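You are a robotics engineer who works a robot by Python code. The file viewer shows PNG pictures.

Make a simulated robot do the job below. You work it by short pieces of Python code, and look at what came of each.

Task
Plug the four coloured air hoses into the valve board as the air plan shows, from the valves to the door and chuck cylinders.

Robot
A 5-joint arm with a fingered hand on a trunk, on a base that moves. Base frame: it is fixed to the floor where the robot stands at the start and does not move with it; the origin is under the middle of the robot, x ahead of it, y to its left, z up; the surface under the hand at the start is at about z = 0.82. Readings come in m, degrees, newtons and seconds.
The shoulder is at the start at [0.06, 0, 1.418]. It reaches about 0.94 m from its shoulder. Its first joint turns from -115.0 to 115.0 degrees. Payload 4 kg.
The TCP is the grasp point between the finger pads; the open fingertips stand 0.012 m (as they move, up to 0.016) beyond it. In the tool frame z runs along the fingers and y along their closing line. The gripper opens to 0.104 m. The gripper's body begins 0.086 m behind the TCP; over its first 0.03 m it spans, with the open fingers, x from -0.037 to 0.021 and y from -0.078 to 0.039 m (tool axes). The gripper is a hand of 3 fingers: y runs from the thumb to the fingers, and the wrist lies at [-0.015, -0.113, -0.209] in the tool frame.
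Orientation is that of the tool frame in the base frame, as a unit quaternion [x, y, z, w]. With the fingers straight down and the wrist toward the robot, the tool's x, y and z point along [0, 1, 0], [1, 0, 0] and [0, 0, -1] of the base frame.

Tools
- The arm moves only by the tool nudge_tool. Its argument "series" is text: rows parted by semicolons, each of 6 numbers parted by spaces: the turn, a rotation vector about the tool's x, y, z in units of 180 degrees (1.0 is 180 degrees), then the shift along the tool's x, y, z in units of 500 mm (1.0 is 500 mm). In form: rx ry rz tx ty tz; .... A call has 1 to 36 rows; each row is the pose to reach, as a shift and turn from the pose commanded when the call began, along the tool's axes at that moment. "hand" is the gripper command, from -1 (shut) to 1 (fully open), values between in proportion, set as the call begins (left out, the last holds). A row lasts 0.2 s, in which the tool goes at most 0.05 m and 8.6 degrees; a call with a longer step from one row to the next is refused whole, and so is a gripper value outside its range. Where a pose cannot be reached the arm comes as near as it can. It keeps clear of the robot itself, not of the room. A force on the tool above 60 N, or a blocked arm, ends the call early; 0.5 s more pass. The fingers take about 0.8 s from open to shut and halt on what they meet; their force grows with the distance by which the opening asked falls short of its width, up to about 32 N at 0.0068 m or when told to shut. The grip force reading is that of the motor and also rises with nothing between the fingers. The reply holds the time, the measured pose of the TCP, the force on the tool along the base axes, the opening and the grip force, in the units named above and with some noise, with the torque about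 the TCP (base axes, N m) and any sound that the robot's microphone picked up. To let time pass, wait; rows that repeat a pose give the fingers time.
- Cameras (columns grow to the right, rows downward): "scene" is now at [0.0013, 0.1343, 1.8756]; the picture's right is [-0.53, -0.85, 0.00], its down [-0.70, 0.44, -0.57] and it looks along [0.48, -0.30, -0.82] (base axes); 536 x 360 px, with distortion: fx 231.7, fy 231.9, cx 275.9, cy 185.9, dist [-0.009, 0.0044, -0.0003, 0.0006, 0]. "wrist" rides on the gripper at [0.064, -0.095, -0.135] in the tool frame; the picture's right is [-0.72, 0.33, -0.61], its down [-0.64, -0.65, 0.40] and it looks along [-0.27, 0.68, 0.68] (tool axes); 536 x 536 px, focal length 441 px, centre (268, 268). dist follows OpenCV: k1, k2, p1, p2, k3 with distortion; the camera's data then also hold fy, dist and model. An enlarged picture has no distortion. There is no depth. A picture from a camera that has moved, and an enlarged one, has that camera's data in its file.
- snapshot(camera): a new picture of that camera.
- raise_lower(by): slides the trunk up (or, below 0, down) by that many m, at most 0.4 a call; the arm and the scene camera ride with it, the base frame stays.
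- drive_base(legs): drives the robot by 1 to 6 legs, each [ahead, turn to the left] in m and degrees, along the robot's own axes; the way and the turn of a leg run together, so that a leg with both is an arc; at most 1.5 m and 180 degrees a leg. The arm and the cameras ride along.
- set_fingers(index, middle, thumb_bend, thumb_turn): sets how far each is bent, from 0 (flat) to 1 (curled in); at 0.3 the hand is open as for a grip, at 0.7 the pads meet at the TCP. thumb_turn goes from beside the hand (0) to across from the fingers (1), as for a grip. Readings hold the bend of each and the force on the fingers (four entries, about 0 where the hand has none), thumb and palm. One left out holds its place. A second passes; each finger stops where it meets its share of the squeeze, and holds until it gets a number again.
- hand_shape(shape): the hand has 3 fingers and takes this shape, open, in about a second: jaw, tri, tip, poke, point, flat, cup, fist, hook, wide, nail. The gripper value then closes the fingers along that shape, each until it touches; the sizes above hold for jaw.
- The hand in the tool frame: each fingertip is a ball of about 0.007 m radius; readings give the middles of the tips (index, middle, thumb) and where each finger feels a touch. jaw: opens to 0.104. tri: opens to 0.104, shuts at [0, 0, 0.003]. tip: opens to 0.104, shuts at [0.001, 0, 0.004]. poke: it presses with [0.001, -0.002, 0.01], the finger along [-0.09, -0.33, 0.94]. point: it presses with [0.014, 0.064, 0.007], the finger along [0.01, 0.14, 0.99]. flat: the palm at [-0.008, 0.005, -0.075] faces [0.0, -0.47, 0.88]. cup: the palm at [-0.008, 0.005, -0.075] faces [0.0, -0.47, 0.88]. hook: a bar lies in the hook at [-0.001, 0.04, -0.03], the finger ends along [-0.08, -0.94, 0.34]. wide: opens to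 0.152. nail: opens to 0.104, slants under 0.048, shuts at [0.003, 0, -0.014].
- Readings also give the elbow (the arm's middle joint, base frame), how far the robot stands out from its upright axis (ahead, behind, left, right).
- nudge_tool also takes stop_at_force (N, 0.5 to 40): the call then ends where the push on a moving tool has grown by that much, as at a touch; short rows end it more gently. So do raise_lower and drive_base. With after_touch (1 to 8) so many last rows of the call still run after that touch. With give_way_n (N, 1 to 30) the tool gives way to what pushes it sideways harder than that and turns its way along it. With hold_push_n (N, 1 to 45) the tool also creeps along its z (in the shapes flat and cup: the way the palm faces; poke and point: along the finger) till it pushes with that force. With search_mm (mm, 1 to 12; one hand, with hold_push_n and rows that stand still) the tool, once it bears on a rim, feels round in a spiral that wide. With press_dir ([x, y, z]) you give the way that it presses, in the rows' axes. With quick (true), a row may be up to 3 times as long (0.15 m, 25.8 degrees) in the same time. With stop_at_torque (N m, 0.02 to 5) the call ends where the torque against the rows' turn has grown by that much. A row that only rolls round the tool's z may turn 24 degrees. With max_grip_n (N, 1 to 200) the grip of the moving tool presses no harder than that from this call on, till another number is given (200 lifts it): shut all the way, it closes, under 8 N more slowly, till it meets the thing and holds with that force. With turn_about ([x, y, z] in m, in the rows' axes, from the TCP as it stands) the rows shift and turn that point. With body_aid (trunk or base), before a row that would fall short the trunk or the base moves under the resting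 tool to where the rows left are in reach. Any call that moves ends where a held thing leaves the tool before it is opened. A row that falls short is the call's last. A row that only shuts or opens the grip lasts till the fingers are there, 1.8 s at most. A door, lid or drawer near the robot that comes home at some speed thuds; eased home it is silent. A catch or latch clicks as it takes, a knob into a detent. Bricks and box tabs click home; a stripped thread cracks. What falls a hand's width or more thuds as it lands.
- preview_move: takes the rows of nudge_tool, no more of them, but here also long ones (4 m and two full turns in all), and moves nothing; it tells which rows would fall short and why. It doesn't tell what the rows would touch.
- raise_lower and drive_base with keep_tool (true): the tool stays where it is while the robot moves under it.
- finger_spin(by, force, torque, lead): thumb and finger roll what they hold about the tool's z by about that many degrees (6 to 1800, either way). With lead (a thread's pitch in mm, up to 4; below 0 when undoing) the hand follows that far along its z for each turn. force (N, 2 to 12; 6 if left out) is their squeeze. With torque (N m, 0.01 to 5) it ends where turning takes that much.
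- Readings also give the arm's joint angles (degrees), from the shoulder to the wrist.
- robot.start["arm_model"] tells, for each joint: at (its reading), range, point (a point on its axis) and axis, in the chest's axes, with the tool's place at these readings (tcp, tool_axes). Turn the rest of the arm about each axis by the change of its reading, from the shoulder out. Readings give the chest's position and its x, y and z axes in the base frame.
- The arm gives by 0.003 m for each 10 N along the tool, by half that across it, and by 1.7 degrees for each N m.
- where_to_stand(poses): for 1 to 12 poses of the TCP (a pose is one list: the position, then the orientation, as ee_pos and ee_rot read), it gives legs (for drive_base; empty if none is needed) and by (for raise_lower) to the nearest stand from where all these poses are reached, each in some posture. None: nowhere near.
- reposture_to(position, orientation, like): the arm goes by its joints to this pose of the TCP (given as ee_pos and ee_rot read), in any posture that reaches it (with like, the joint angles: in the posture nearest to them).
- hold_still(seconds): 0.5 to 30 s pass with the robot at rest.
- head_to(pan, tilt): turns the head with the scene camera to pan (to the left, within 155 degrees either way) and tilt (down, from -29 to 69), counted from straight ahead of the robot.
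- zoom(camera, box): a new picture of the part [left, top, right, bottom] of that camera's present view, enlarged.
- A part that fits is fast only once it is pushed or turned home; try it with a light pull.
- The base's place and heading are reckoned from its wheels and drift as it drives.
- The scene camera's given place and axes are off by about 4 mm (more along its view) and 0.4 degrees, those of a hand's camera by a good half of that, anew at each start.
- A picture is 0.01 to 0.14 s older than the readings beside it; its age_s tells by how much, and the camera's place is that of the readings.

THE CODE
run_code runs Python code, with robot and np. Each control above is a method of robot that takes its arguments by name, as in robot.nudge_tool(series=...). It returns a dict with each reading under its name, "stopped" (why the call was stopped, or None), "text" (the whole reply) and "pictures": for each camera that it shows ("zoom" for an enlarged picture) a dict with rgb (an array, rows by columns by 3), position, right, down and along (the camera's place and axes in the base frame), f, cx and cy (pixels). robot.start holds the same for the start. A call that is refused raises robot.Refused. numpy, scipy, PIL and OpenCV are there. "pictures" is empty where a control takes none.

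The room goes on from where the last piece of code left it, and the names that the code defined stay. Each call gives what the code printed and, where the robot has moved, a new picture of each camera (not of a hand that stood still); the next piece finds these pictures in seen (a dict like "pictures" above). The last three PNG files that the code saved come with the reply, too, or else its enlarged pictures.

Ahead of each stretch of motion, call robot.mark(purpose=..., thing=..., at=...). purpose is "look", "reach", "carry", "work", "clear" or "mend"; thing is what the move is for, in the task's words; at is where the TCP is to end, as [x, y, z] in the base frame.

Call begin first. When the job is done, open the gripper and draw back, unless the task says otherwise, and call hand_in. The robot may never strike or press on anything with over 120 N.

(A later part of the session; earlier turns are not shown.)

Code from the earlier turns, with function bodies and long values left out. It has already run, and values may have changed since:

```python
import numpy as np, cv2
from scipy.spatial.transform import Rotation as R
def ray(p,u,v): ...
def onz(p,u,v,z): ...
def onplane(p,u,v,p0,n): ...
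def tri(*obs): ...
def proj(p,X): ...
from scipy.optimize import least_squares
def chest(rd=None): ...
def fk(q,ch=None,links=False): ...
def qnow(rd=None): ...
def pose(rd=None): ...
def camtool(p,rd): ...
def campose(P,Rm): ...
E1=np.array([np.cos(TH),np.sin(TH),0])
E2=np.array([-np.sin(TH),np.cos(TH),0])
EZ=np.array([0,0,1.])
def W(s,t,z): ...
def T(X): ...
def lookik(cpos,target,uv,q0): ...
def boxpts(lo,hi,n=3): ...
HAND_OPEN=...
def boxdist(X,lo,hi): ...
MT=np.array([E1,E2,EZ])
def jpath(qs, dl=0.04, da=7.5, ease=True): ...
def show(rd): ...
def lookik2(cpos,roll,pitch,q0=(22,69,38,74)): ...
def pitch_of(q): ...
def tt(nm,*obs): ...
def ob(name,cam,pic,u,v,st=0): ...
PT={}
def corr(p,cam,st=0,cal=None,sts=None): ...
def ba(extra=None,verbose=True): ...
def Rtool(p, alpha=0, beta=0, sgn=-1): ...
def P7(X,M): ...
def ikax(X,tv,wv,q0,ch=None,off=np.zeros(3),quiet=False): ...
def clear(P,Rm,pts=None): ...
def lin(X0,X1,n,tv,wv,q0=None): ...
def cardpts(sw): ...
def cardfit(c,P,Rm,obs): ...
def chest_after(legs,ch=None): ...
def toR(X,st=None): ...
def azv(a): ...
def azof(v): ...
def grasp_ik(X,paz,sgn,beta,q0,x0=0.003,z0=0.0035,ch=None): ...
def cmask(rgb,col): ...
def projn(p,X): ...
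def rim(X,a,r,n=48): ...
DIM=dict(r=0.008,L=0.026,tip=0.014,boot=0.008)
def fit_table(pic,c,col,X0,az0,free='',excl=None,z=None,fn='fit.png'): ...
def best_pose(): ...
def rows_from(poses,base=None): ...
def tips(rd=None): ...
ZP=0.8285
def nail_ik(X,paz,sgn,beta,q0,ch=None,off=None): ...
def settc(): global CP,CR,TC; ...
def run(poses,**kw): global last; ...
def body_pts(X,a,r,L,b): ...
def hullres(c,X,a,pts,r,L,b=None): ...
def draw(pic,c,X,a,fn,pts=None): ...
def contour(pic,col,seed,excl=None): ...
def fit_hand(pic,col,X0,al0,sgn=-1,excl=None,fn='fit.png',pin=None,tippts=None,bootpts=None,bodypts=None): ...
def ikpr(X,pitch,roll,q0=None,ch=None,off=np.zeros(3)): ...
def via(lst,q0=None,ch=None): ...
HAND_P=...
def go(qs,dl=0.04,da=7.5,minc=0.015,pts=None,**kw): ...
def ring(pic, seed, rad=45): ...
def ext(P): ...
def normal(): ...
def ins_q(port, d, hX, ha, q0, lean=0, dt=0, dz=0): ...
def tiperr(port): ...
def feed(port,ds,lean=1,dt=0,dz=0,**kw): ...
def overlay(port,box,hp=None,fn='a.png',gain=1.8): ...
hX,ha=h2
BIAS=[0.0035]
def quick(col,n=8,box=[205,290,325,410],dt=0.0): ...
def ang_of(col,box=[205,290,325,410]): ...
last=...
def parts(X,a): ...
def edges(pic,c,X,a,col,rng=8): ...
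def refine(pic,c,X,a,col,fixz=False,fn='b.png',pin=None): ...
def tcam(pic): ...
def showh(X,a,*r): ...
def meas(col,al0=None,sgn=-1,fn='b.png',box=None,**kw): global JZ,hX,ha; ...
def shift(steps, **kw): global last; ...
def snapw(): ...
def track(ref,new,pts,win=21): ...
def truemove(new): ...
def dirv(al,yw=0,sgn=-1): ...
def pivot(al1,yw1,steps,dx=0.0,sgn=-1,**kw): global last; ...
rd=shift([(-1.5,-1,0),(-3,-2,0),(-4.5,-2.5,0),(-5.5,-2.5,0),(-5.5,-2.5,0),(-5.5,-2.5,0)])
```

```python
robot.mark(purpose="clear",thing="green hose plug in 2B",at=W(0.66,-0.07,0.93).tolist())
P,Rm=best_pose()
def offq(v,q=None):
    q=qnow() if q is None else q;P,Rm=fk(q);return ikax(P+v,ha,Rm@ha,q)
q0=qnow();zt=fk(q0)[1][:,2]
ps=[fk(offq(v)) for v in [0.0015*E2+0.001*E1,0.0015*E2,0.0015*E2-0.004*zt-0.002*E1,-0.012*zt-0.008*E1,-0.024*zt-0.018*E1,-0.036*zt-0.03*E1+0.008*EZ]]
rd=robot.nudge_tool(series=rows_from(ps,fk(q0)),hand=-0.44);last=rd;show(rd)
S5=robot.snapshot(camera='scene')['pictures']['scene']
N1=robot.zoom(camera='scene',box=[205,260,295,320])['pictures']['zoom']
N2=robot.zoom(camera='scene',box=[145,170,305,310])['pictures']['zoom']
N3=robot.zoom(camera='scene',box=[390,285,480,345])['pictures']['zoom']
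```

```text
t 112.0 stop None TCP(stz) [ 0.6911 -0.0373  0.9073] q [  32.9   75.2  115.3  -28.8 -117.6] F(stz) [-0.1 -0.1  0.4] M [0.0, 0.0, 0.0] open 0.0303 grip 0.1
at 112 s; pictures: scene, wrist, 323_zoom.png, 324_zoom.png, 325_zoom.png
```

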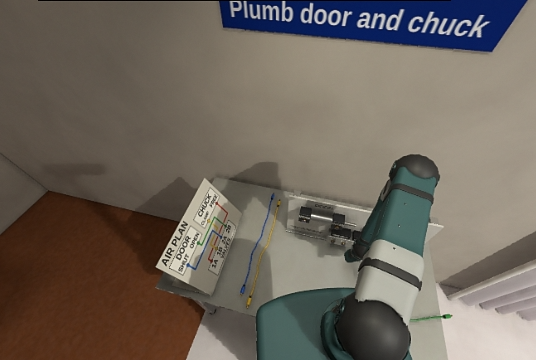

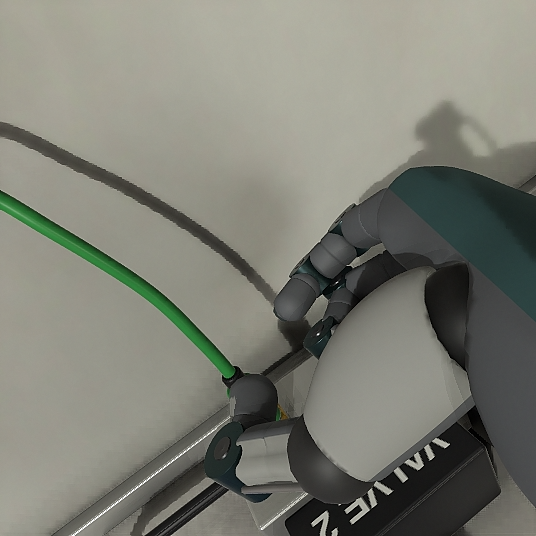

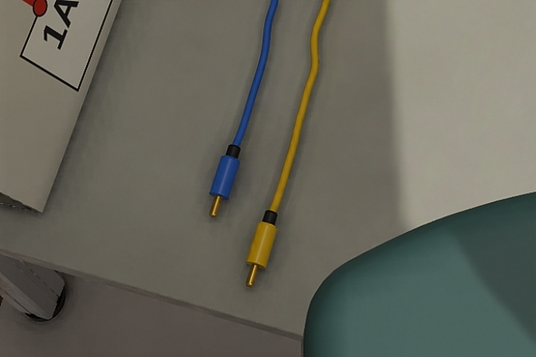

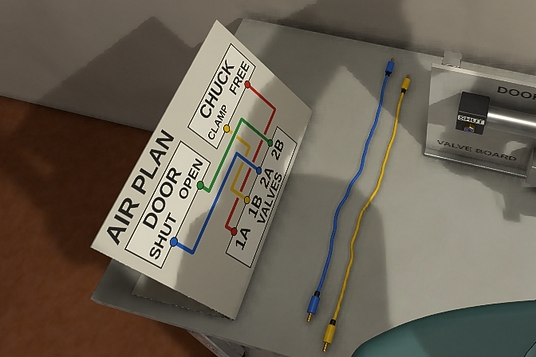

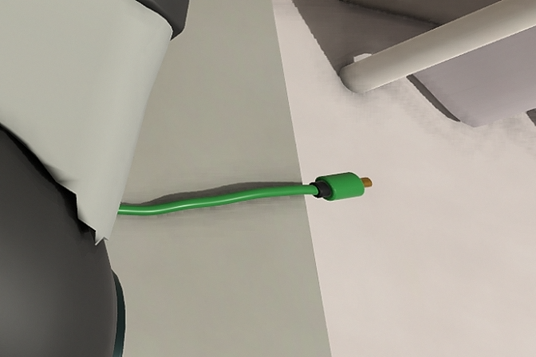

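```python
cN1=corr(N1,'s');cN2=corr(N2,'s');cN3=corr(N3,'s')
def plug2(c,tip,boot,z=None):
    z=ZP if z is None else z
    a,b=onz(c,*tip,z),onz(c,*boot,z);u=(a-b)/np.linalg.norm(a-b);X=(a+b)/2-u*0.002;print(T(X),round(azof(u),1),'len',np.linalg.norm(a-b).round(4));return X,azof(u)
Xb,pb=plug2(cN1,(213.5,215),(234,148));Xy,py=plug2(cN1,(250,284.5),(271,213));plug2(cN3,(372,182),(314,189),0.825)
cor={k:T(onz(cN2,*uv,z)) for k,(uv,z) in dict(LL=((235,319),0.826),LR=((312,106),0.826),TL=((91,247),1.086),TR=((218,20),1.086)).items()};print(cor)
def cardbox(LL,LR):
    e=(LL-LR);e[2]=0;e/=np.linalg.norm(e);f=np.cross(e,[0,0,1.]);return LR,e,f
PK=cardbox(cor['LL'].copy(),cor['LR'].copy());print(PK)
_clear=clear
def clear(P,Rm,pts=None):
    d=_clear(P,Rm,pts)
    if PK is not None:
        X=((HAND_OPEN if pts is None else pts)@Rm.T+P)@MT.T-PK[0];u=PK[2]*0.5+np.array([0,0,0.866]);nn=-PK[2]*0.866+np.array([0,0,0.5])
        d['card']=round(float(boxdist(np.c_[X@u,X@PK[1],X@nn],[0,0,-0.005],[0.302,0.421,0]).min()),3)
    return d
NOFF=np.array([0.0028,-0.002,-0.0145])
qb,al=nail_ik(Xb,pb,-1,0,[-50,80,80,60,150]);print(qb,al,clear(*fk(qb),HAND_P),pitch_of(qb))
qy,al=nail_ik(Xy,py,-1,0,[-50,80,80,60,150]);print(qy,al,clear(*fk(qy),HAND_P),pitch_of(qy))
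```

```text
[0.4518 0.4405 0.8285] -178.7 len 0.0471
[0.416  0.4001 0.8285] -179.4 len 0.0476
[ 0.5659 -0.3995  0.825 ] -69.7 len 0.042
{'LL': array([0.3991, 0.5611, 0.826 ]), 'LR': array([0.828 , 0.5781, 0.826 ]), 'TL': array([0.3922, 0.7098, 1.086 ]), 'TR': array([0.8102, 0.7188, 1.086 ])}
(array([0.828 , 0.5781, 0.826 ]), array([-0.9992, -0.0396,  0.    ]), array([-0.0396,  0.9992,  0.    ]))
[-51.033  100.522   57.7287  61.7887 153.714 ] 16.54475911120743 {'board': 0.296, 'cyl': 0.295, 'valve': 0.374, 'table': 0.0, 'card': 0.038} 130.0384324375437
[-55.2391  95.7724  73.0356  49.9069 160.0316] 12.325188705561457 {'board': 0.308, 'cyl': 0.31, 'valve': 0.378, 'table': 0.0, 'card': 0.074} 128.71399437504672
at 112 s; pictures: none, as the robot has not moved
```

```python
def go(qs,dl=0.04,da=7.5,minc=0.015,pts=None,**kw):
    path=jpath(qs,dl,da);poses=[fk(q) for q in path]
    cl=[min(clear(*p,HAND_P if pts is None else pts).values()) for p in poses];print(len(path),'rows; clearance',cl)
    if min(cl)<minc: print('NOT RUN');return None
    nc=-(-len(poses)//36);n=-(-len(poses)//nc)
    for i in range(0,len(poses),n):
        pv=robot.preview_move(series=rows_from(poses[i:i+n]))
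        if 'every row is in reach' not in pv['text']: print('NOT RUN',pv['text']);return None
        rd=run(poses[i:i+n],**kw)
        if rd['stopped']: break
    return rd
def jpath(qs,dl=0.04,da=7.5,ease=True):
    from scipy.interpolate import PchipInterpolator
    qs=np.array(qs,float);ps=[fk(q) for q in qs]
    seg=[max(np.linalg.norm(a[0]-b[0])/dl,np.degrees(R.from_matrix(a[1].T@b[1]).magnitude())/da,np.abs(qa-qb).max()/15,1e-3) for a,b,qa,qb in zip(ps,ps[1:],qs,qs[1:])]
    k=np.r_[0,np.cumsum(seg)];sp=PchipInterpolator(k,qs)
    u=np.linspace(0,k[-1],300);Q=sp(u);fine=[fk(q) for q in Q]
    c=np.r_[0,np.cumsum([max(np.linalg.norm(a[0]-b[0])/dl,np.degrees(R.from_matrix(a[1].T@b[1]).magnitude())/da,np.abs(qa-qb).max()/12,1e-9) for a,b,qa,qb in zip(fine,fine[1:],Q,Q[1:])])]
    n=int(np.ceil(c[-1]))
    w=np.r_[0.55,np.ones(n-1),0.45] if ease and n>=3 else np.ones(max(n,1))
    return [sp(x) for x in np.interp(np.cumsum(w)/w.sum()*c[-1],c,u)]
qbp,_=nail_ik(Xb+0.032*EZ,pb,-1,0,qb)
qs=via([(0.635,0.03,0.965,80,-75),(0.61,0.21,0.98,94,20),(0.51,0.39,0.93,117,118)])+[qbp];print(np.round(qs))
robot.mark(purpose="reach",thing="blue hose plug",at=fk(qb)[0].tolist())
rd=go(qs,dl=0.04,da=8.2,hand=-0.48)
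```

```text
[[  33.   75.  115.  -29. -118.]
 [  26.   65.  125.  -20.  -75.]
 [   1.   63.  119.    2.   20.]
 [ -36.   75.   96.   36.  118.]
 [ -51.   94.   66.   60.  154.]]
26 rows; clearance [0.055, 0.062, 0.06, 0.059, 0.055, 0.049, 0.043, 0.038, 0.034, 0.032, 0.032, 0.034, 0.039, 0.044, 0.048, 0.055, 0.067, 0.082, 0.103, 0.108, 0.1, 0.093, 0.08, 0.06, 0.039, 0.03]
t 117.6 stop None TCP(stz) [0.4442 0.4392 0.8467] q [-51.1  94.3  65.5  60.2 153.7] F(stz) [-0.8 -0.6 -0.9] M [-0.02, 0.01, 0.03] open 0.0269 grip 0.0
at 118 s; pictures: scene, wrist
```

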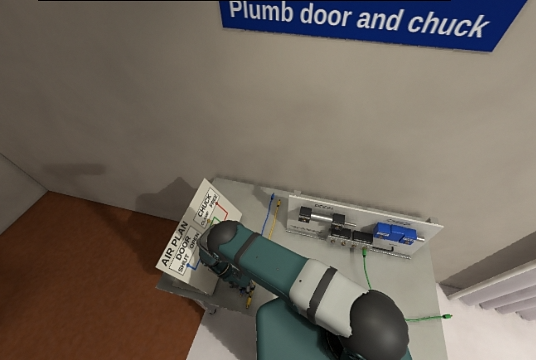

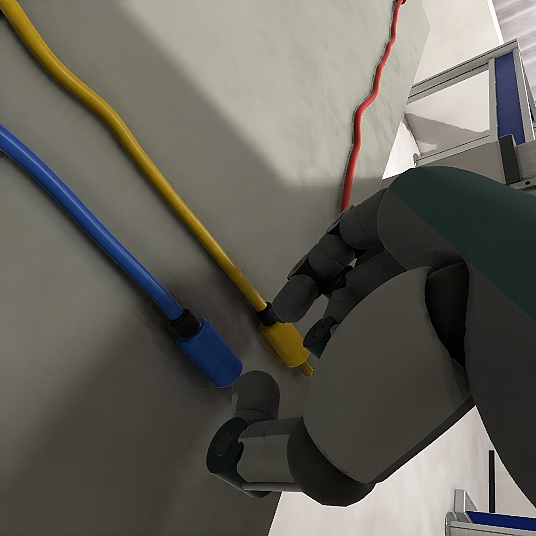

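```python
def locate(col,X0,az0,z=None,half=45):
    c=corr(snapw(),'w');u,v=proj(c,X0);u=int(np.clip(u,half,536-half));v=int(np.clip(v,half,536-half))
    p=robot.zoom(camera='wrist',box=[u-half,v-half,u+half,v+half])['pictures']['zoom']
    return fit_table(p,corr(p,'w'),col,X0,az0,'',z=z,fn='c.png')
Xb2,pb2=locate('blue',Xb,pb)
def descend(X,paz,sgn,beta=0):
    qg,al=nail_ik(X-0.003*EZ,paz,sgn,beta,qnow(),off=np.array([0.002,-0.0014,-0.015]));Pg_,Rg_=fk(qg);print('alpha',al)
    P=best_pose()[0];mid=Pg_+EZ*0.011
    rd=run([(P+(mid-P)*k,Rg_) for k in [0.5,0.9,1.0]])
    P=best_pose()[0]
    rd=run([(P+(Pg_-P)*k,Rg_) for k in [0.33,0.66,1.0]],stop_at_force=2.5)
    print(tips(),rd['finger forces'],rd.get('touch'));return al
if np.linalg.norm(Xb2-Xb)<0.008:
    al=descend(Xb2,pb2,-1)
    hX,ha=np.array([0.002,-0.002,-0.015]),dirv(al);meas('blue')
```

```text
blue [0.4525 0.4387 0.8285] az -177.5 r,L 0.0075 0.028 inl 0.48
alpha 18.041189940847545
t 119.1 stop None TCP(stz) [0.4447 0.4339 0.8225] q [-50.7  99.1  59.9  61.6 151.4] F(stz) [-0.4  0.2  0.2] M [0.02, 0.0, 0.01] open 0.0269 grip 0.0
t 120.4 stop stopped in row 3: the force on the tool changed by as much as was asked; the commanded pose now lies on the row's line, as far along as the tool got TCP(stz) [0.4451 0.4357 0.8158] q [-50.7 100.7  57.4  62.6 151.8] F(stz) [0.6 0.2 1.4] M [-0.02, -0.05, 0.04] open 0.0273 grip 0.0
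[[0.453  0.4163 0.8303]
 [0.4518 0.4416 0.8655]
 [0.4515 0.4603 0.8309]] [0.1, 0.1, 0.0, 0.0, 0.1, 0.0] None
hand [ 0.0026 -0.0034 -0.0152] tip [-0.023  -0.0037 -0.0064] alpha 19.1 yaw -0.7 [158, 77] 0.39
at 120 s; pictures: scene, wrist, c.png, b.png
```

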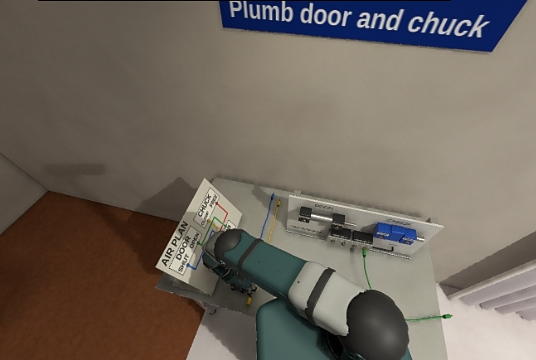

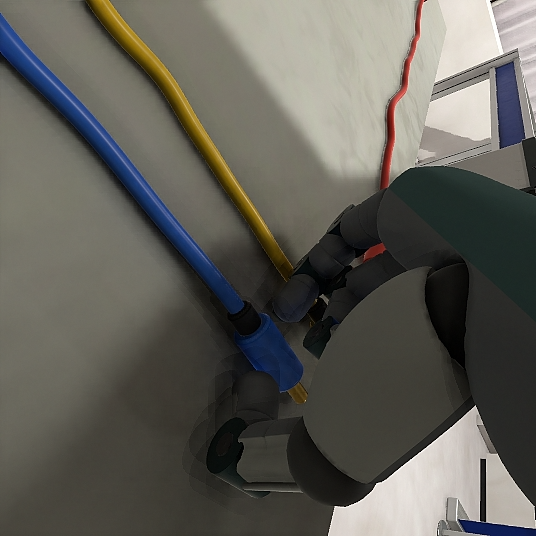

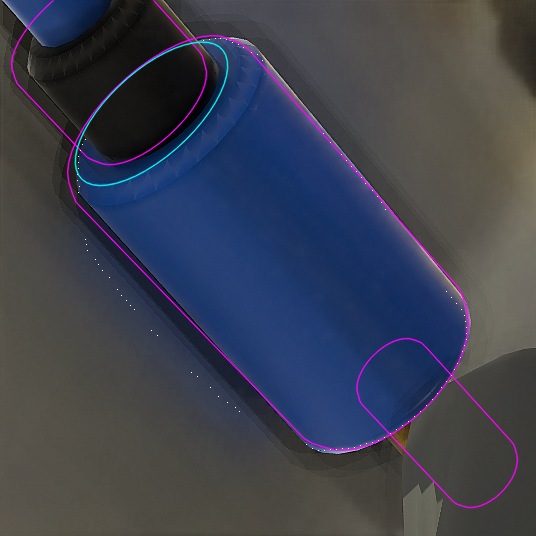

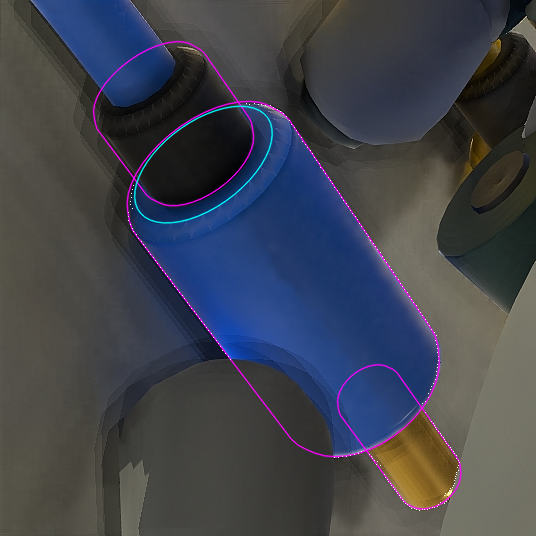

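```python
def pinch(col,sgn=-1,xwant=0.0005,lift=0.03):
    P,Rm=best_pose();p=Rm@ha;p[2]=0;p/=np.linalg.norm(p)
    d=-p*(hX[0]-xwant)*(-sgn)+Rm[:,1]*(hX[1]+0.0016)
    rd=run([(P+d,Rm)]*2,hold_push_n=3,press_dir=(Rm.T@-EZ).tolist());print(rd['finger forces'])
    P,Rm=best_pose()
    rd=run([(P,Rm)]*3,hand=-1,max_grip_n=6,hold_push_n=3,press_dir=(Rm.T@-EZ).tolist());print(rd['finger forces'],rd['fingertips'],rd.get('touch'))
    P,Rm=best_pose()
    rd=run([(P+k*EZ,Rm) for k in [0.005,0.012,0.02]]);print(rd['finger forces'])
    if not rd['stopped']:
        P,Rm=best_pose()
        rd=run([(P+k*EZ,Rm) for k in [0.004,0.008,0.012]],hand=-1,max_grip_n=15);print(rd['finger forces'],rd['fingertips'],rd.get('touch'))
    meas(col,sgn=sgn)
pinch('blue')
```

```text
t 121.0 stop None TCP(stz) [0.4464 0.4356 0.8159] q [-50.3 101.1  56.7  63.1 151.6] F(stz) [-0.7 -0.3  3.3] M [-0.08, 0.03, -0.08] open 0.027 grip 0.1
[0.0, 0.0, 0.0, 0.0, 0.0, 0.0]
t 123.0 stop None TCP(stz) [0.4478 0.4363 0.8168] q [-50.3 100.6  57.5  62.6 151.6] F(stz) [-2.3  0.1  2.4] M [-0.1, 0.0, -0.05] open 0.0095 grip 5.9
[5.7, 0.0, 0.0, 0.0, 5.6, 0.0] [[0.003, 0.01, -0.0128], [-0.0089, -0.0024, -0.0531], [0.0027, -0.0139, -0.0146]] [[0.0034, 0.0061, -0.0125], None, [0.0031, -0.0083, -0.0133]]
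t 124.2 stop None TCP(stz) [0.4472 0.4368 0.8364] q [-50.2  96.7  62.4  61.4 151.4] F(stz) [ 0.3 -0.  -0.3] M [0.0, 0.0, -0.02] open 0.0095 grip 6.3
[5.7, 0.0, 0.0, 0.1, 5.6, 0.0]
t 125.2 stop None TCP(stz) [0.4486 0.4371 0.8474] q [-50.2  94.4  65.2  60.9 151.4] F(stz) [ 0.7  0.7 -0.3] M [0.0, 0.03, 0.01] open 0.0086 grip 6.6
[8.0, 0.0, 0.0, 0.1, 7.9, 0.0] [[0.003, 0.01, -0.0128], [-0.0091, -0.0019, -0.0594], [0.0026, -0.0142, -0.0154]] [[0.0018, 0.0059, -0.0129], None, [0.0037, -0.008, -0.0136]]
hand [ 0.0004 -0.0011 -0.0139] tip [-0.0255 -0.0007 -0.0063] alpha 16.3 yaw 0.9 [132, 41] 0.43
at 125 s; pictures: scene, wrist, b.png
```

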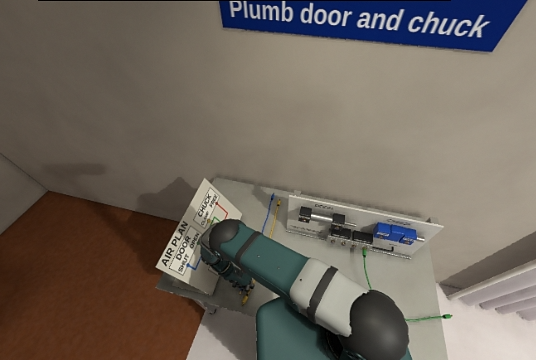

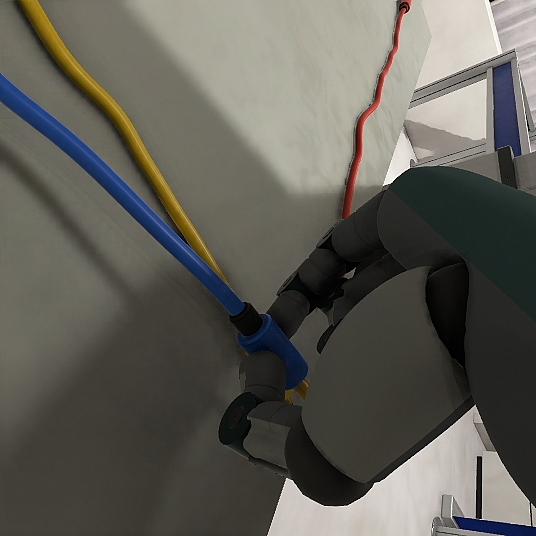

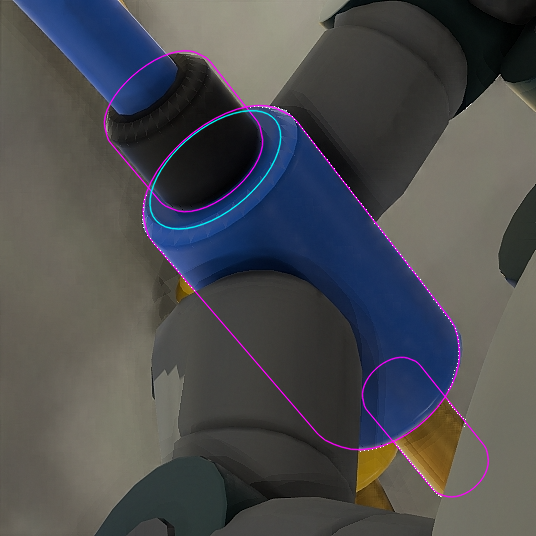

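```python
rd=robot.hold_still(seconds=0.5);last=rd;print(rd['grasp_force'],rd['finger forces'],rd['opening'],rd['fingertips'],rd.get('touch'));meas('blue')
qi=ins_q('2A',-0.02,hX,ha,[30,70,100,0,-110],1);print(qi,pitch_of(qi))
qs=via([(0.46,0.385,0.915,118,135),(0.49,0.20,0.94,92,70),(0.53,0.0,0.95,74,10),(0.58,-0.06,0.97,64,-45),(0.635,-0.01,0.985,58,-92)]);print(np.round(qs))
for q in qs: P,Rm=fk(q);print(T(P).round(3),round(azof(Rm@ha)),(Rm@ha)[2].round(2),T(fk(q,links=True)[2][3]).round(3))
cam=campose(*fk(qs[-1]));print({k:proj(cam,toR(PT[k])).round(0) for k in ['1A','1B','2A','2B']})
```

```text
7.1 [8.0, 0.1, 0.0, 0.0, 8.0, 0.1] 0.0086 [[0.003, 0.01, -0.0128], [-0.0091, -0.0019, -0.0594], [0.0026, -0.0142, -0.0154]] [[0.0026, 0.006, -0.012], None, [0.003, -0.0077, -0.0134]]
hand [ 0.0004 -0.0012 -0.0139] tip [-0.0255 -0.0007 -0.0064] alpha 16.3 yaw 0.9 [132, 41] 0.4
[  28.1865   79.4628  108.346   -22.5196 -108.6171] 75.2883170669828
[[-50.  94.  65.  61. 151.]
 [-45.  76.  99.  32. 135.]
 [ -5.  74. 135. -27.  70.]
 [ 48.  74. 137. -47.  10.]
 [ 48.  68. 134. -48. -45.]
 [ 32.  69. 135. -56. -92.]]
[0.448 0.436 0.848] -177 0.03 [0.495 0.552 1.051]
[0.452 0.385 0.902] -168 0.06 [0.5   0.45  1.127]
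[0.483 0.203 0.927] -145 -0.2 [0.504 0.171 1.163]
[0.526 0.    0.936] -134 -0.31 [ 0.486 -0.001  1.171]
[ 0.579 -0.068  0.957] -81 0.04 [ 0.523 -0.021  1.184]
[ 0.643 -0.019  0.976] -20 0.31 [0.54  0.04  1.183]
{'1A': array([350., 176.]), '1B': array([312., 234.]), '2A': array([275., 292.]), '2B': array([238., 350.])}
at 126 s; pictures: scene, wrist, b.png
```

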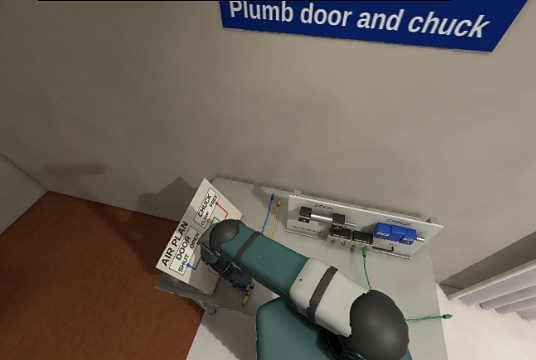

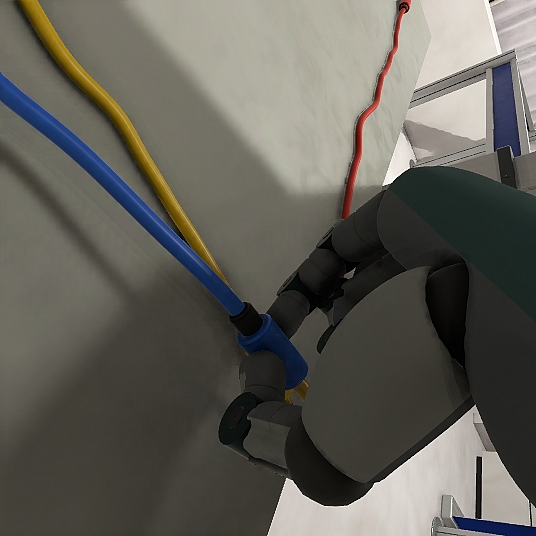

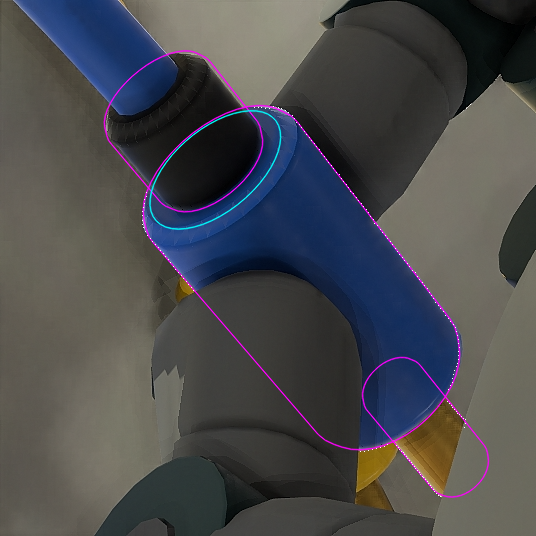

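```python
Xs=W(0.462,0.447,ZP)
qp,al=nail_ik(Xs-0.003*EZ,-170,-1,0,qnow());qp1,_=nail_ik(Xs+0.012*EZ,-170,-1,0,qp);print(al,clear(*fk(qp),HAND_P))
robot.mark(purpose="carry",thing="blue hose plug, seated deeper in the pinch",at=fk(qp)[0].tolist())
rd=run([fk(q) for q in jpath([qnow(),qp1],dl=0.015,da=5)],hand=-1,max_grip_n=5)
P=best_pose()[0];Pg_,Rg_=fk(qp)
rd=run([(P+(Pg_-P)*k,Rg_) for k in np.linspace(0,1,5)[1:]],stop_at_force=4);print(tips(),rd['finger forces'],rd.get('touch'))
P,Rm=best_pose()
rd=run([(P,Rm)]*4,hand=-1,max_grip_n=15,hold_push_n=7,press_dir=(Rm.T@-EZ).tolist());print(tips(),rd['finger forces'],rd.get('touch'));meas('blue',22)
```

```text
27.927087803895777 {'board': 0.278, 'cyl': 0.281, 'valve': 0.366, 'table': 0.0, 'card': 0.012}
t 127.5 stop None TCP(stz) [0.4525 0.4417 0.83  ] q [-48.6 103.3  49.3  72.5 138.8] F(stz) [-1.  -0.5  0. ] M [0.04, 0.03, 0.02] open 0.0092 grip 3.1
t 129.0 stop stopped in row 4: the force on the tool changed by as much as was asked; the commanded pose now lies on the row's line, as far along as the tool got TCP(stz) [0.4516 0.4433 0.817 ] q [-48.7 106.3  45.1  73.6 138.6] F(stz) [0.1 0.7 1.8] M [0.06, 0.01, -0.02] open 0.01 grip 2.5
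[[0.4641 0.4332 0.8286]
 [0.4692 0.4494 0.8697]
 [0.4596 0.4586 0.8304]] [4.7, 0.1, 0.1, 0.0, 4.9, 0.0] [[0.0035, 0.007, -0.0123], None, [0.003, -0.0087, -0.0144]]
t 129.9 stop None TCP(stz) [0.4513 0.443  0.817 ] q [-48.7 106.5  44.9  73.8 138.7] F(stz) [-0.7 -2.3  8.6] M [-0.07, -0.1, -0.07] open 0.009 grip 15.2
[[0.4653 0.4353 0.8273]
 [0.4722 0.451  0.8728]
 [0.461  0.4586 0.829 ]] [19.1, 0.0, 0.1, 0.0, 14.0, 0.1] [[0.004, 0.0078, -0.0089], None, [0.0018, -0.0082, -0.0109]]
hand [ 0.0013 -0.0012 -0.0142] tip [-0.0225 -0.0004 -0.0015] alpha 28.2 yaw 1.7 [124, 65] 0.44
at 130 s; pictures: scene, wrist, b.png
```

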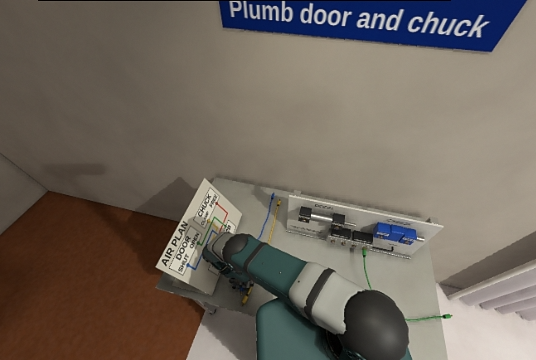

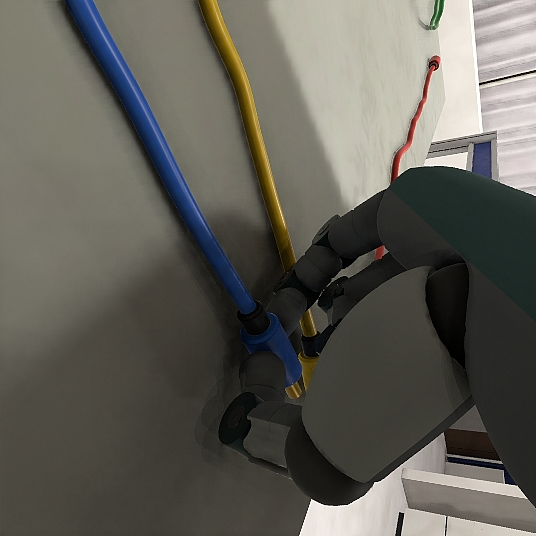

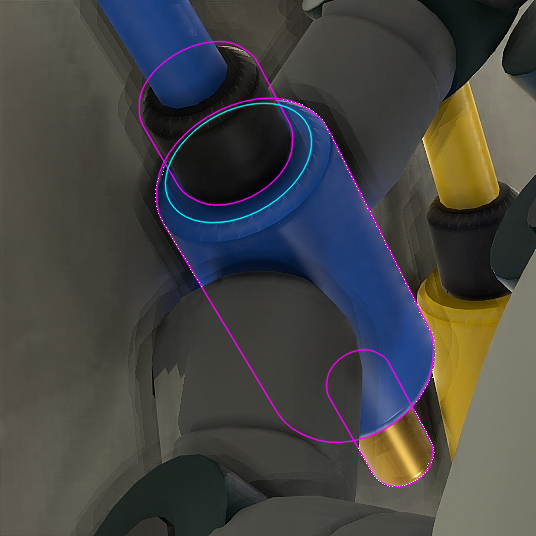

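```python
robot.mark(purpose="carry",thing="blue hose to valve port 2A",at=(toR(PT['2A'])-0.015*E1).tolist())
P,Rm=best_pose()
rd=run([(P+k*EZ-0.25*k*E2,Rm) for k in [0.004,0.01,0.02,0.032]]);print(rd['finger forces'],rd['fingertips'],rd.get('touch'));meas('blue')
```

```text
t 131.3 stop None TCP(stz) [0.4523 0.4347 0.8475] q [-48.1  98.5  57.2  69.3 138.2] F(stz) [-0.   1.4  0.3] M [-0.01, 0.01, 0.01] open 0.0083 grip 6.4
[6.1, 0.0, 0.0, 0.1, 6.2, 0.0] [[0.0042, 0.011, -0.0134], [-0.0081, -0.0034, -0.059], [0.0028, -0.0137, -0.0158]] [[0.004, 0.0054, -0.0123], None, [0.0028, -0.008, -0.0126]]
hand [ 0.0012 -0.0012 -0.0135] tip [-0.0236 -0.0013 -0.0029] alpha 23.0 yaw -0.3 [128, 76] 0.33
at 131 s; pictures: scene, wrist, b.png
```

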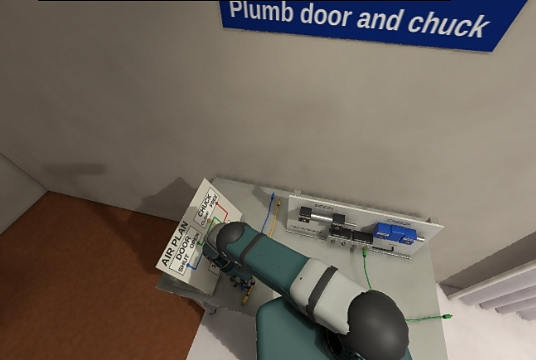

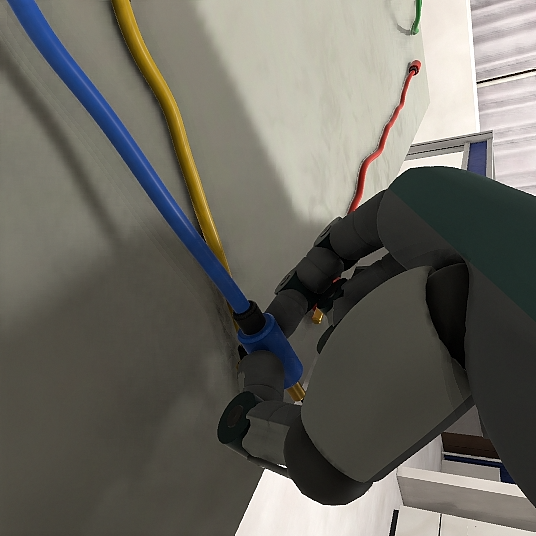

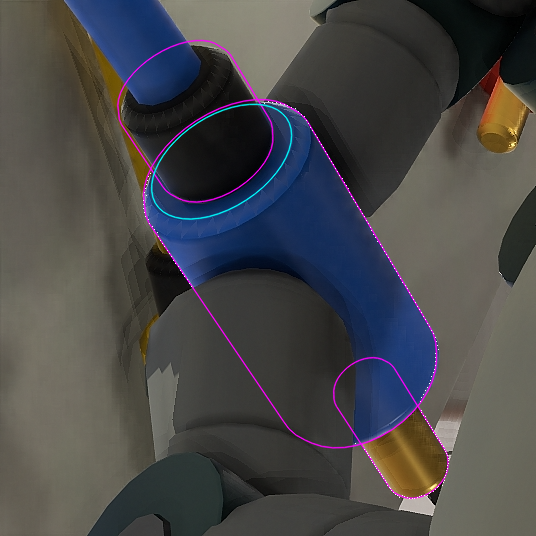

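```python
qs=via([(0.37,0.405,0.885,120,152),(0.295,0.37,0.895,110,158),(0.41,0.28,0.90,102,112),(0.515,0.10,0.905,82,22),(0.52,-0.09,0.92,70,-42),(0.56,-0.15,0.93,66,-88),(0.63,-0.07,0.935,66,-118)])
qs.append(ins_q('2A',-0.02,hX,ha,qs[-1],1,-0.001,0.004))
for q in qs: P,Rm=fk(q);print(q.round(),T(P).round(3),round(azof(Rm@ha)),(Rm@ha)[2].round(2),T(fk(q,links=True)[2][3]).round(3))
rd=go(qs,dl=0.03,da=7)
if rd: print(rd['finger forces'],rd['fingertips'],rd.get('touch'));meas('blue');tiperr('2A')
```

```text
[-48.  98.  57.  69. 138.] [0.453 0.434 0.847] -170 0.09 [0.518 0.56  1.039]
[-63.  82.  94.  34. 152.] [0.364 0.404 0.871] -167 -0.16 [0.379 0.487 1.094]
[-77.  77. 110.  12. 158.] [0.29  0.37  0.881] -160 -0.25 [0.283 0.414 1.115]
[-41.  79. 125. -12. 112.] [0.402 0.282 0.887] -154 -0.14 [0.437 0.288 1.123]
[ 24.  82. 131. -41.  22.] [0.509 0.101 0.891] -129 -0.38 [0.501 0.074 1.128]
[ 61.  77. 129. -45. -42.] [ 0.516 -0.096  0.907] -99 -0.14 [ 0.489 -0.056  1.14 ]
[ 60.  74. 124. -42. -88.] [ 0.561 -0.16   0.919] -56 0.09 [ 0.522 -0.081  1.141]
[  41.   75.  124.  -43. -118.] [ 0.638 -0.079  0.926] -9 0.09 [ 0.56  -0.006  1.139]
[  28.   80.  111.  -30. -114.] [ 0.702 -0.008  0.88 ] 0 0.02 [0.63  0.041 1.102]
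44 rows; clearance [0.03, 0.038, 0.047, 0.052, 0.057, 0.071, 0.077, 0.067, 0.059, 0.059, 0.06, 0.061, 0.06, 0.061, 0.062, 0.064, 0.065, 0.067, 0.067, 0.068, 0.069, 0.072, 0.074, 0.077, 0.08, 0.083, 0.084, 0.085, 0.086, 0.087, 0.088, 0.089, 0.088, 0.087, 0.087, 0.087, 0.086, 0.086, 0.085, 0.084, 0.075, 0.061, 0.048, 0.042]
t 136.2 stop None TCP(stz) [0.5181 0.0168 0.895 ] q [ 43.   80.  130.7 -43.5  -5.6] F(stz) [-0.2  0.6  0.7] M [-0.05, 0.02, -0.02] open 0.0075 grip 7.2
t 141.3 stop None TCP(stz) [ 0.6992 -0.0091  0.88  ] q [  28.5   80.1  111.4  -31.1 -114.2] F(stz) [ 1.  -0.9 -0.3] M [0.01, -0.01, -0.01] open 0.008 grip 7.2
[7.6, 0.0, 0.1, 0.0, 7.9, 0.0] [[0.0031, 0.0111, -0.0122], [-0.0081, -0.0034, -0.059], [0.0016, -0.0124, -0.0158]] [[0.0014, 0.0058, -0.0105], None, [0.0006, -0.0083, -0.0131]]
hand [-0.0004 -0.0004 -0.0119] tip [-0.0273  0.0013 -0.0108] alpha 2.2 yaw 3.8 [135, 26] 0.42
tip - port (in,left,up) mm [-21.5   4.9   9.3] dir deg [16.5 13.5]
at 141 s; pictures: scene, wrist, b.png
```

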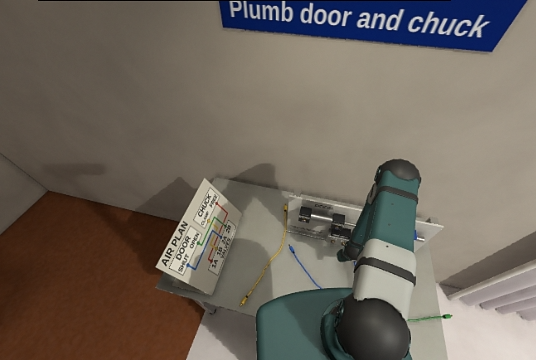

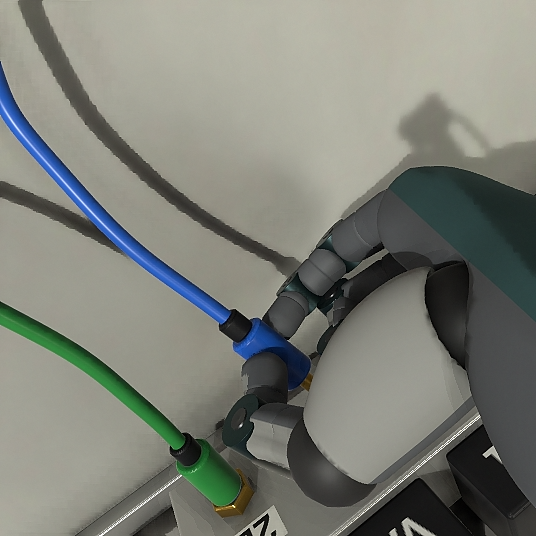

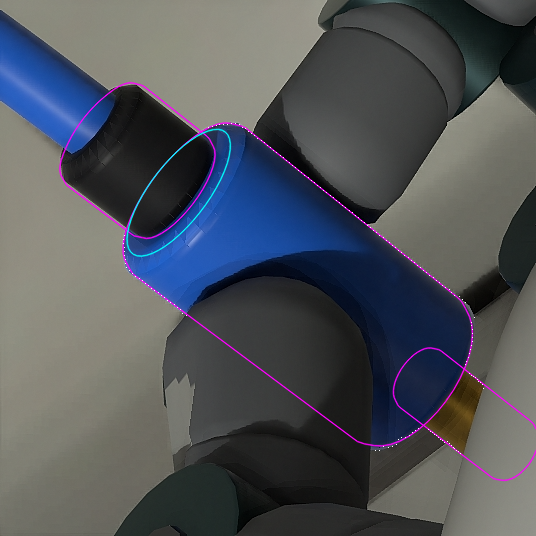

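```python
def neighbour(port,col,fn='c.png',half=50):
    # apparent error of the seated plug's front centre against my port model, (in,left,up) mm
    NB=normal();X0=toR(PT[port])-NB*0.0145;c=corr(snapw(),'w');u,v=proj(c,X0);u=int(np.clip(u,half,536-half));v=int(np.clip(v,half,536-half))
    p=robot.zoom(camera='wrist',box=[u-half,v-half,u+half,v+half])['pictures']['zoom'];c=corr(p,'w')
    pts=contour(p,col,proj(c,X0));x=np.zeros(3)
    for fs in [10,3]: x=least_squares(lambda x:np.r_[hullres(c,X0+x,NB,pts,DIM['r'],DIM['L'])+0.7,x/0.002],x,loss='cauchy',f_scale=fs,x_scale=1e-3).x
    X,a,n,e=refine(p,c,X0+x,NB,col,fn=fn);d=X-c['position'];X=X-d/np.linalg.norm(d)*BIAS[0]
    MB=np.array([NB,np.cross(EZ,NB),EZ]);err=MB@(X+a*0.0145-toR(PT[port]))*1000
    print('seated',col,'appears off by',err.round(1),'dir',np.degrees(MB@a)[1:].round(1),n,round(e,2));return err
neighbour('2B','green')
q=ins_q('2A',-0.006,hX,ha,qnow(),4,-0.001,0.001);print(q,clear(*fk(q),HAND_P))
rd=run([fk(x) for x in jpath([qnow(),q],dl=0.01,da=3.5)]+[fk(q)]*2)
meas('blue');e=tiperr('2A')*1000;n=neighbour('2B','green');print('relative',(e-n).round(1))
```

```text
seated green appears off by [ 0.6 -0.7  1.2] dir [ 1.2 -0.5] [187, 11] 0.43
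[ 28.1449  78.5483 102.1054  -8.7656 -97.3789] {'board': 0.046, 'cyl': 0.026, 'valve': 0.01, 'table': 0.045, 'card': 0.491}
t 143.2 stop None TCP(stz) [ 0.7094 -0.0081  0.8744] q [ 28.3  78.6 101.8  -8.3 -97.5] F(stz) [ 0.9 -0.4  0. ] M [-0.03, -0.02, 0.02] open 0.0079 grip 6.2
hand [-0.0004 -0.0005 -0.0119] tip [-0.0273  0.0005 -0.0126] alpha -1.6 yaw 2.2 [140, 25] 0.35
tip - port (in,left,up) mm [-6.2 -0.7  2.3] dir deg [1.2 7.7]
seated green appears off by [ 1.1 -1.   0.4] dir [1.1 0.1] [231, 14] 0.51
relative [-7.3  0.3  1.9]
at 143 s; pictures: scene, wrist, b.png, c.png
```

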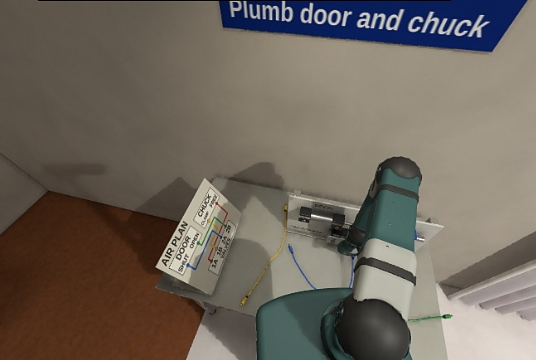

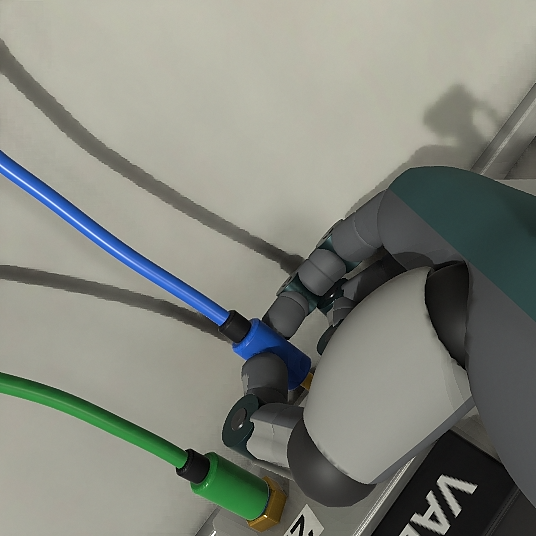

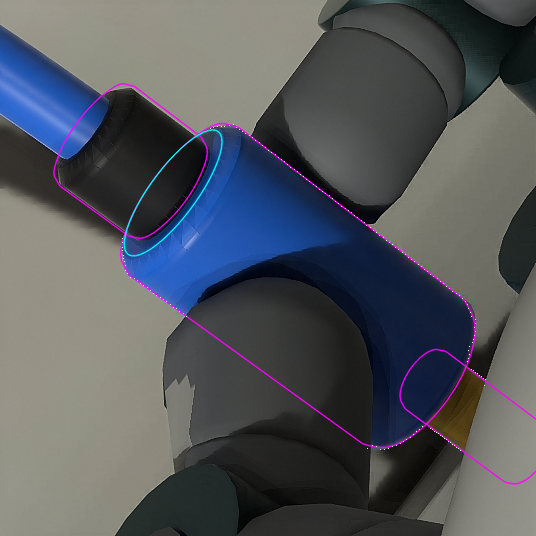

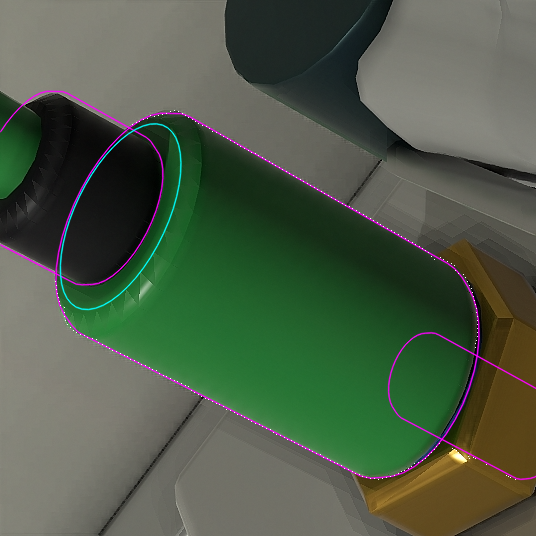

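```python
def rel(col,port,nport,ncol,sgn=-1):
    meas(col,sgn=sgn);e=tiperr(port)*1000;n=neighbour(nport,ncol);print('relative',(e-n).round(1));return e-n
rd=shift([(2.5,-0.2,-1),(5,-0.3,-1.8),(5,-0.3,-1.8),(5,-0.3,-1.8)])
e=rel('blue','2A','2B','green')
if np.hypot(e[1],e[2])<1.6:
    robot.mark(purpose="work",thing="blue hose plug into valve port 2A",at=fk(ins_q('2A',0.013,hX,ha,qnow()))[0].tolist())
    rd=shift([(k,-e[1],-e[2]) for k in (0.8,1.8,2.8,3.8,4.8,5.8,6.8,7.8)],stop_at_force=3.5)
    e=rel('blue','2A','2B','green');overlay('2A',[260,345,340,425],(hX,ha))
```

```text
t 144.2 stop None TCP(stz) [ 0.7141 -0.0071  0.8723] q [ 28.1  79.2 100.5  -7.5 -97.4] F(stz) [0.2 0.2 0.1] M [0.01, -0.03, -0.05] open 0.008 grip 6.9
[6.9, 0.1, 0.0, 0.0, 6.9, 0.0] ['mean force: [0.08, 0.26, -0.12]']
hand [-0.0004 -0.0004 -0.0118] tip [-0.0274  0.0008 -0.0123] alpha -1.1 yaw 2.6 [139, 25] 0.42
tip - port (in,left,up) mm [-0.3 -0.7 -0.9] dir deg [1.1 7. ]
seated green appears off by [ 2.  -1.   0.6] dir [ 1.1 -0. ] [235, 8] 0.47
relative [-2.3  0.3 -1.5]
t 146.3 stop stopped in row 8: the force on the tool changed by as much as was asked; the commanded pose now lies on the row's line, as far along as the tool got TCP(stz) [ 0.7195 -0.0069  0.8736] q [ 28.   79.1  99.7  -6.7 -97.3] F(stz) [-0.6  1.  -0.5] M [0.02, -0.01, 0.03] open 0.0081 grip 10.7
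[9.2, 0.0, 0.0, 0.1, 9.1, 0.0] []
hand [ 0.0003 -0.0004 -0.0116] tip [-0.0267  0.0011 -0.0111] alpha 1.2 yaw 3.3 [135, 27] 0.32
tip - port (in,left,up) mm [ 3.4 -2.  -1. ] dir deg [0.2 4.8]
seated green appears off by [ 1.  -1.9  0.5] dir [1.2 0.5] [241, 14] 0.51
relative [ 2.4 -0.1 -1.5]
at 146 s; pictures: scene, wrist, b.png, c.png, a.png
```

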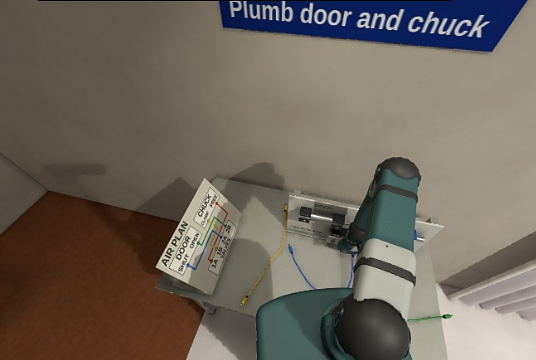

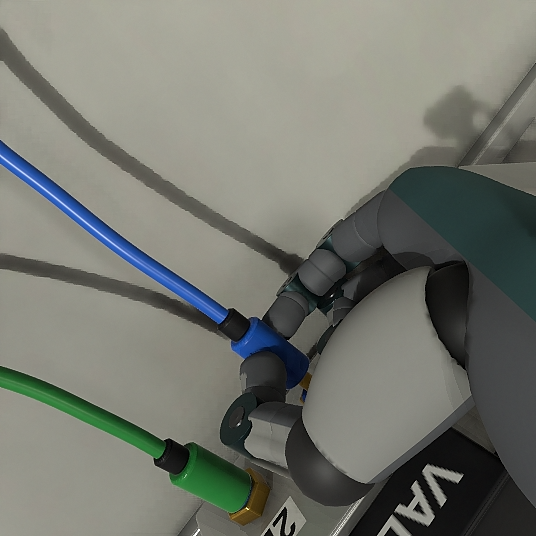

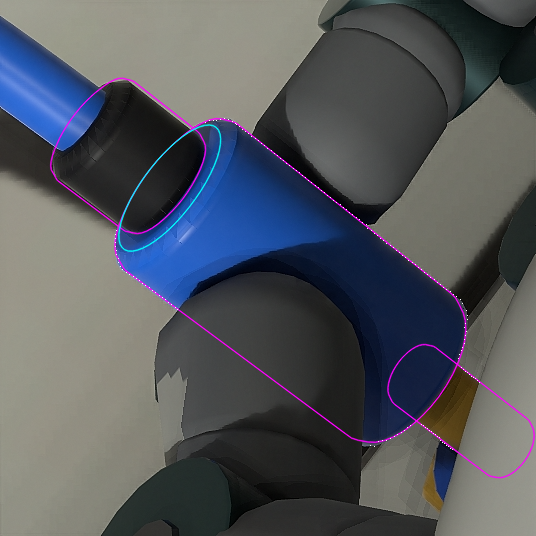

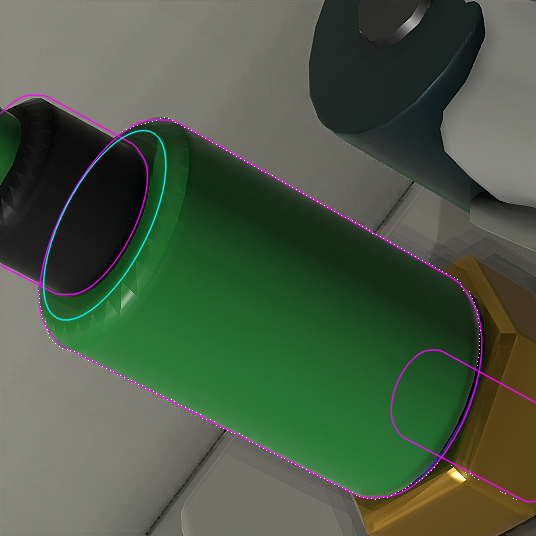

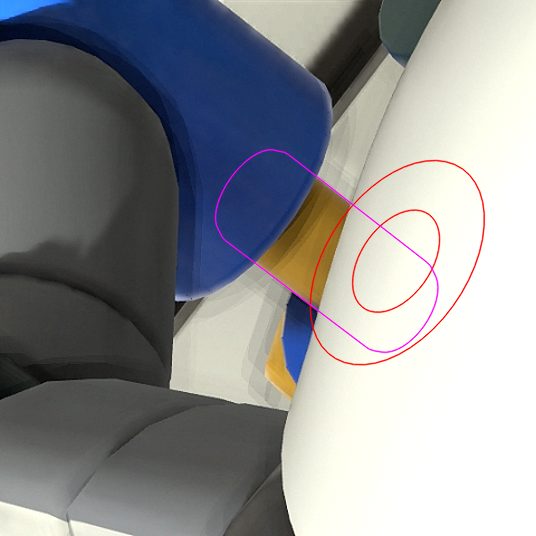

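```python
rd=shift([(k,0,-0.4) for k in (1,2,3,4,5)]+[(5,0,-0.4)],stop_at_force=5.5)
e=rel('blue','2A','2B','green');overlay('2A',[260,345,340,425],(hX,ha));print(rd.get('touch'))
```

```text
t 148.1 stop stopped in row 6: the force on the tool changed by as much as was asked; the commanded pose now lies on the row's line, as far along as the tool got TCP(stz) [ 0.7215 -0.0088  0.8728] q [ 28.   79.3  99.3  -6.5 -97.3] F(stz) [-1.   0.1  0.8] M [0.0, -0.04, 0.04] open 0.0075 grip 14.5
[13.1, 0.1, 0.2, 0.0, 13.5, 0.0] []
hand [ 0.0015 -0.0006 -0.0118] tip [-0.0254 -0.0008 -0.0141] alpha -4.9 yaw -0.4 [140, 33] 0.44
tip - port (in,left,up) mm [ 3.9 -1.9  1.5] dir deg [ 1.3 11.9]
seated green appears off by [ 2.  -1.8  0.6] dir [1.3 0.4] [243, 12] 0.54
relative [ 2.  -0.1  0.9]
[[-0.0002, 0.0041, -0.0109], None, [0.0015, -0.0086, -0.0112]]
at 148 s; pictures: scene, wrist, b.png, c.png, a.png
```

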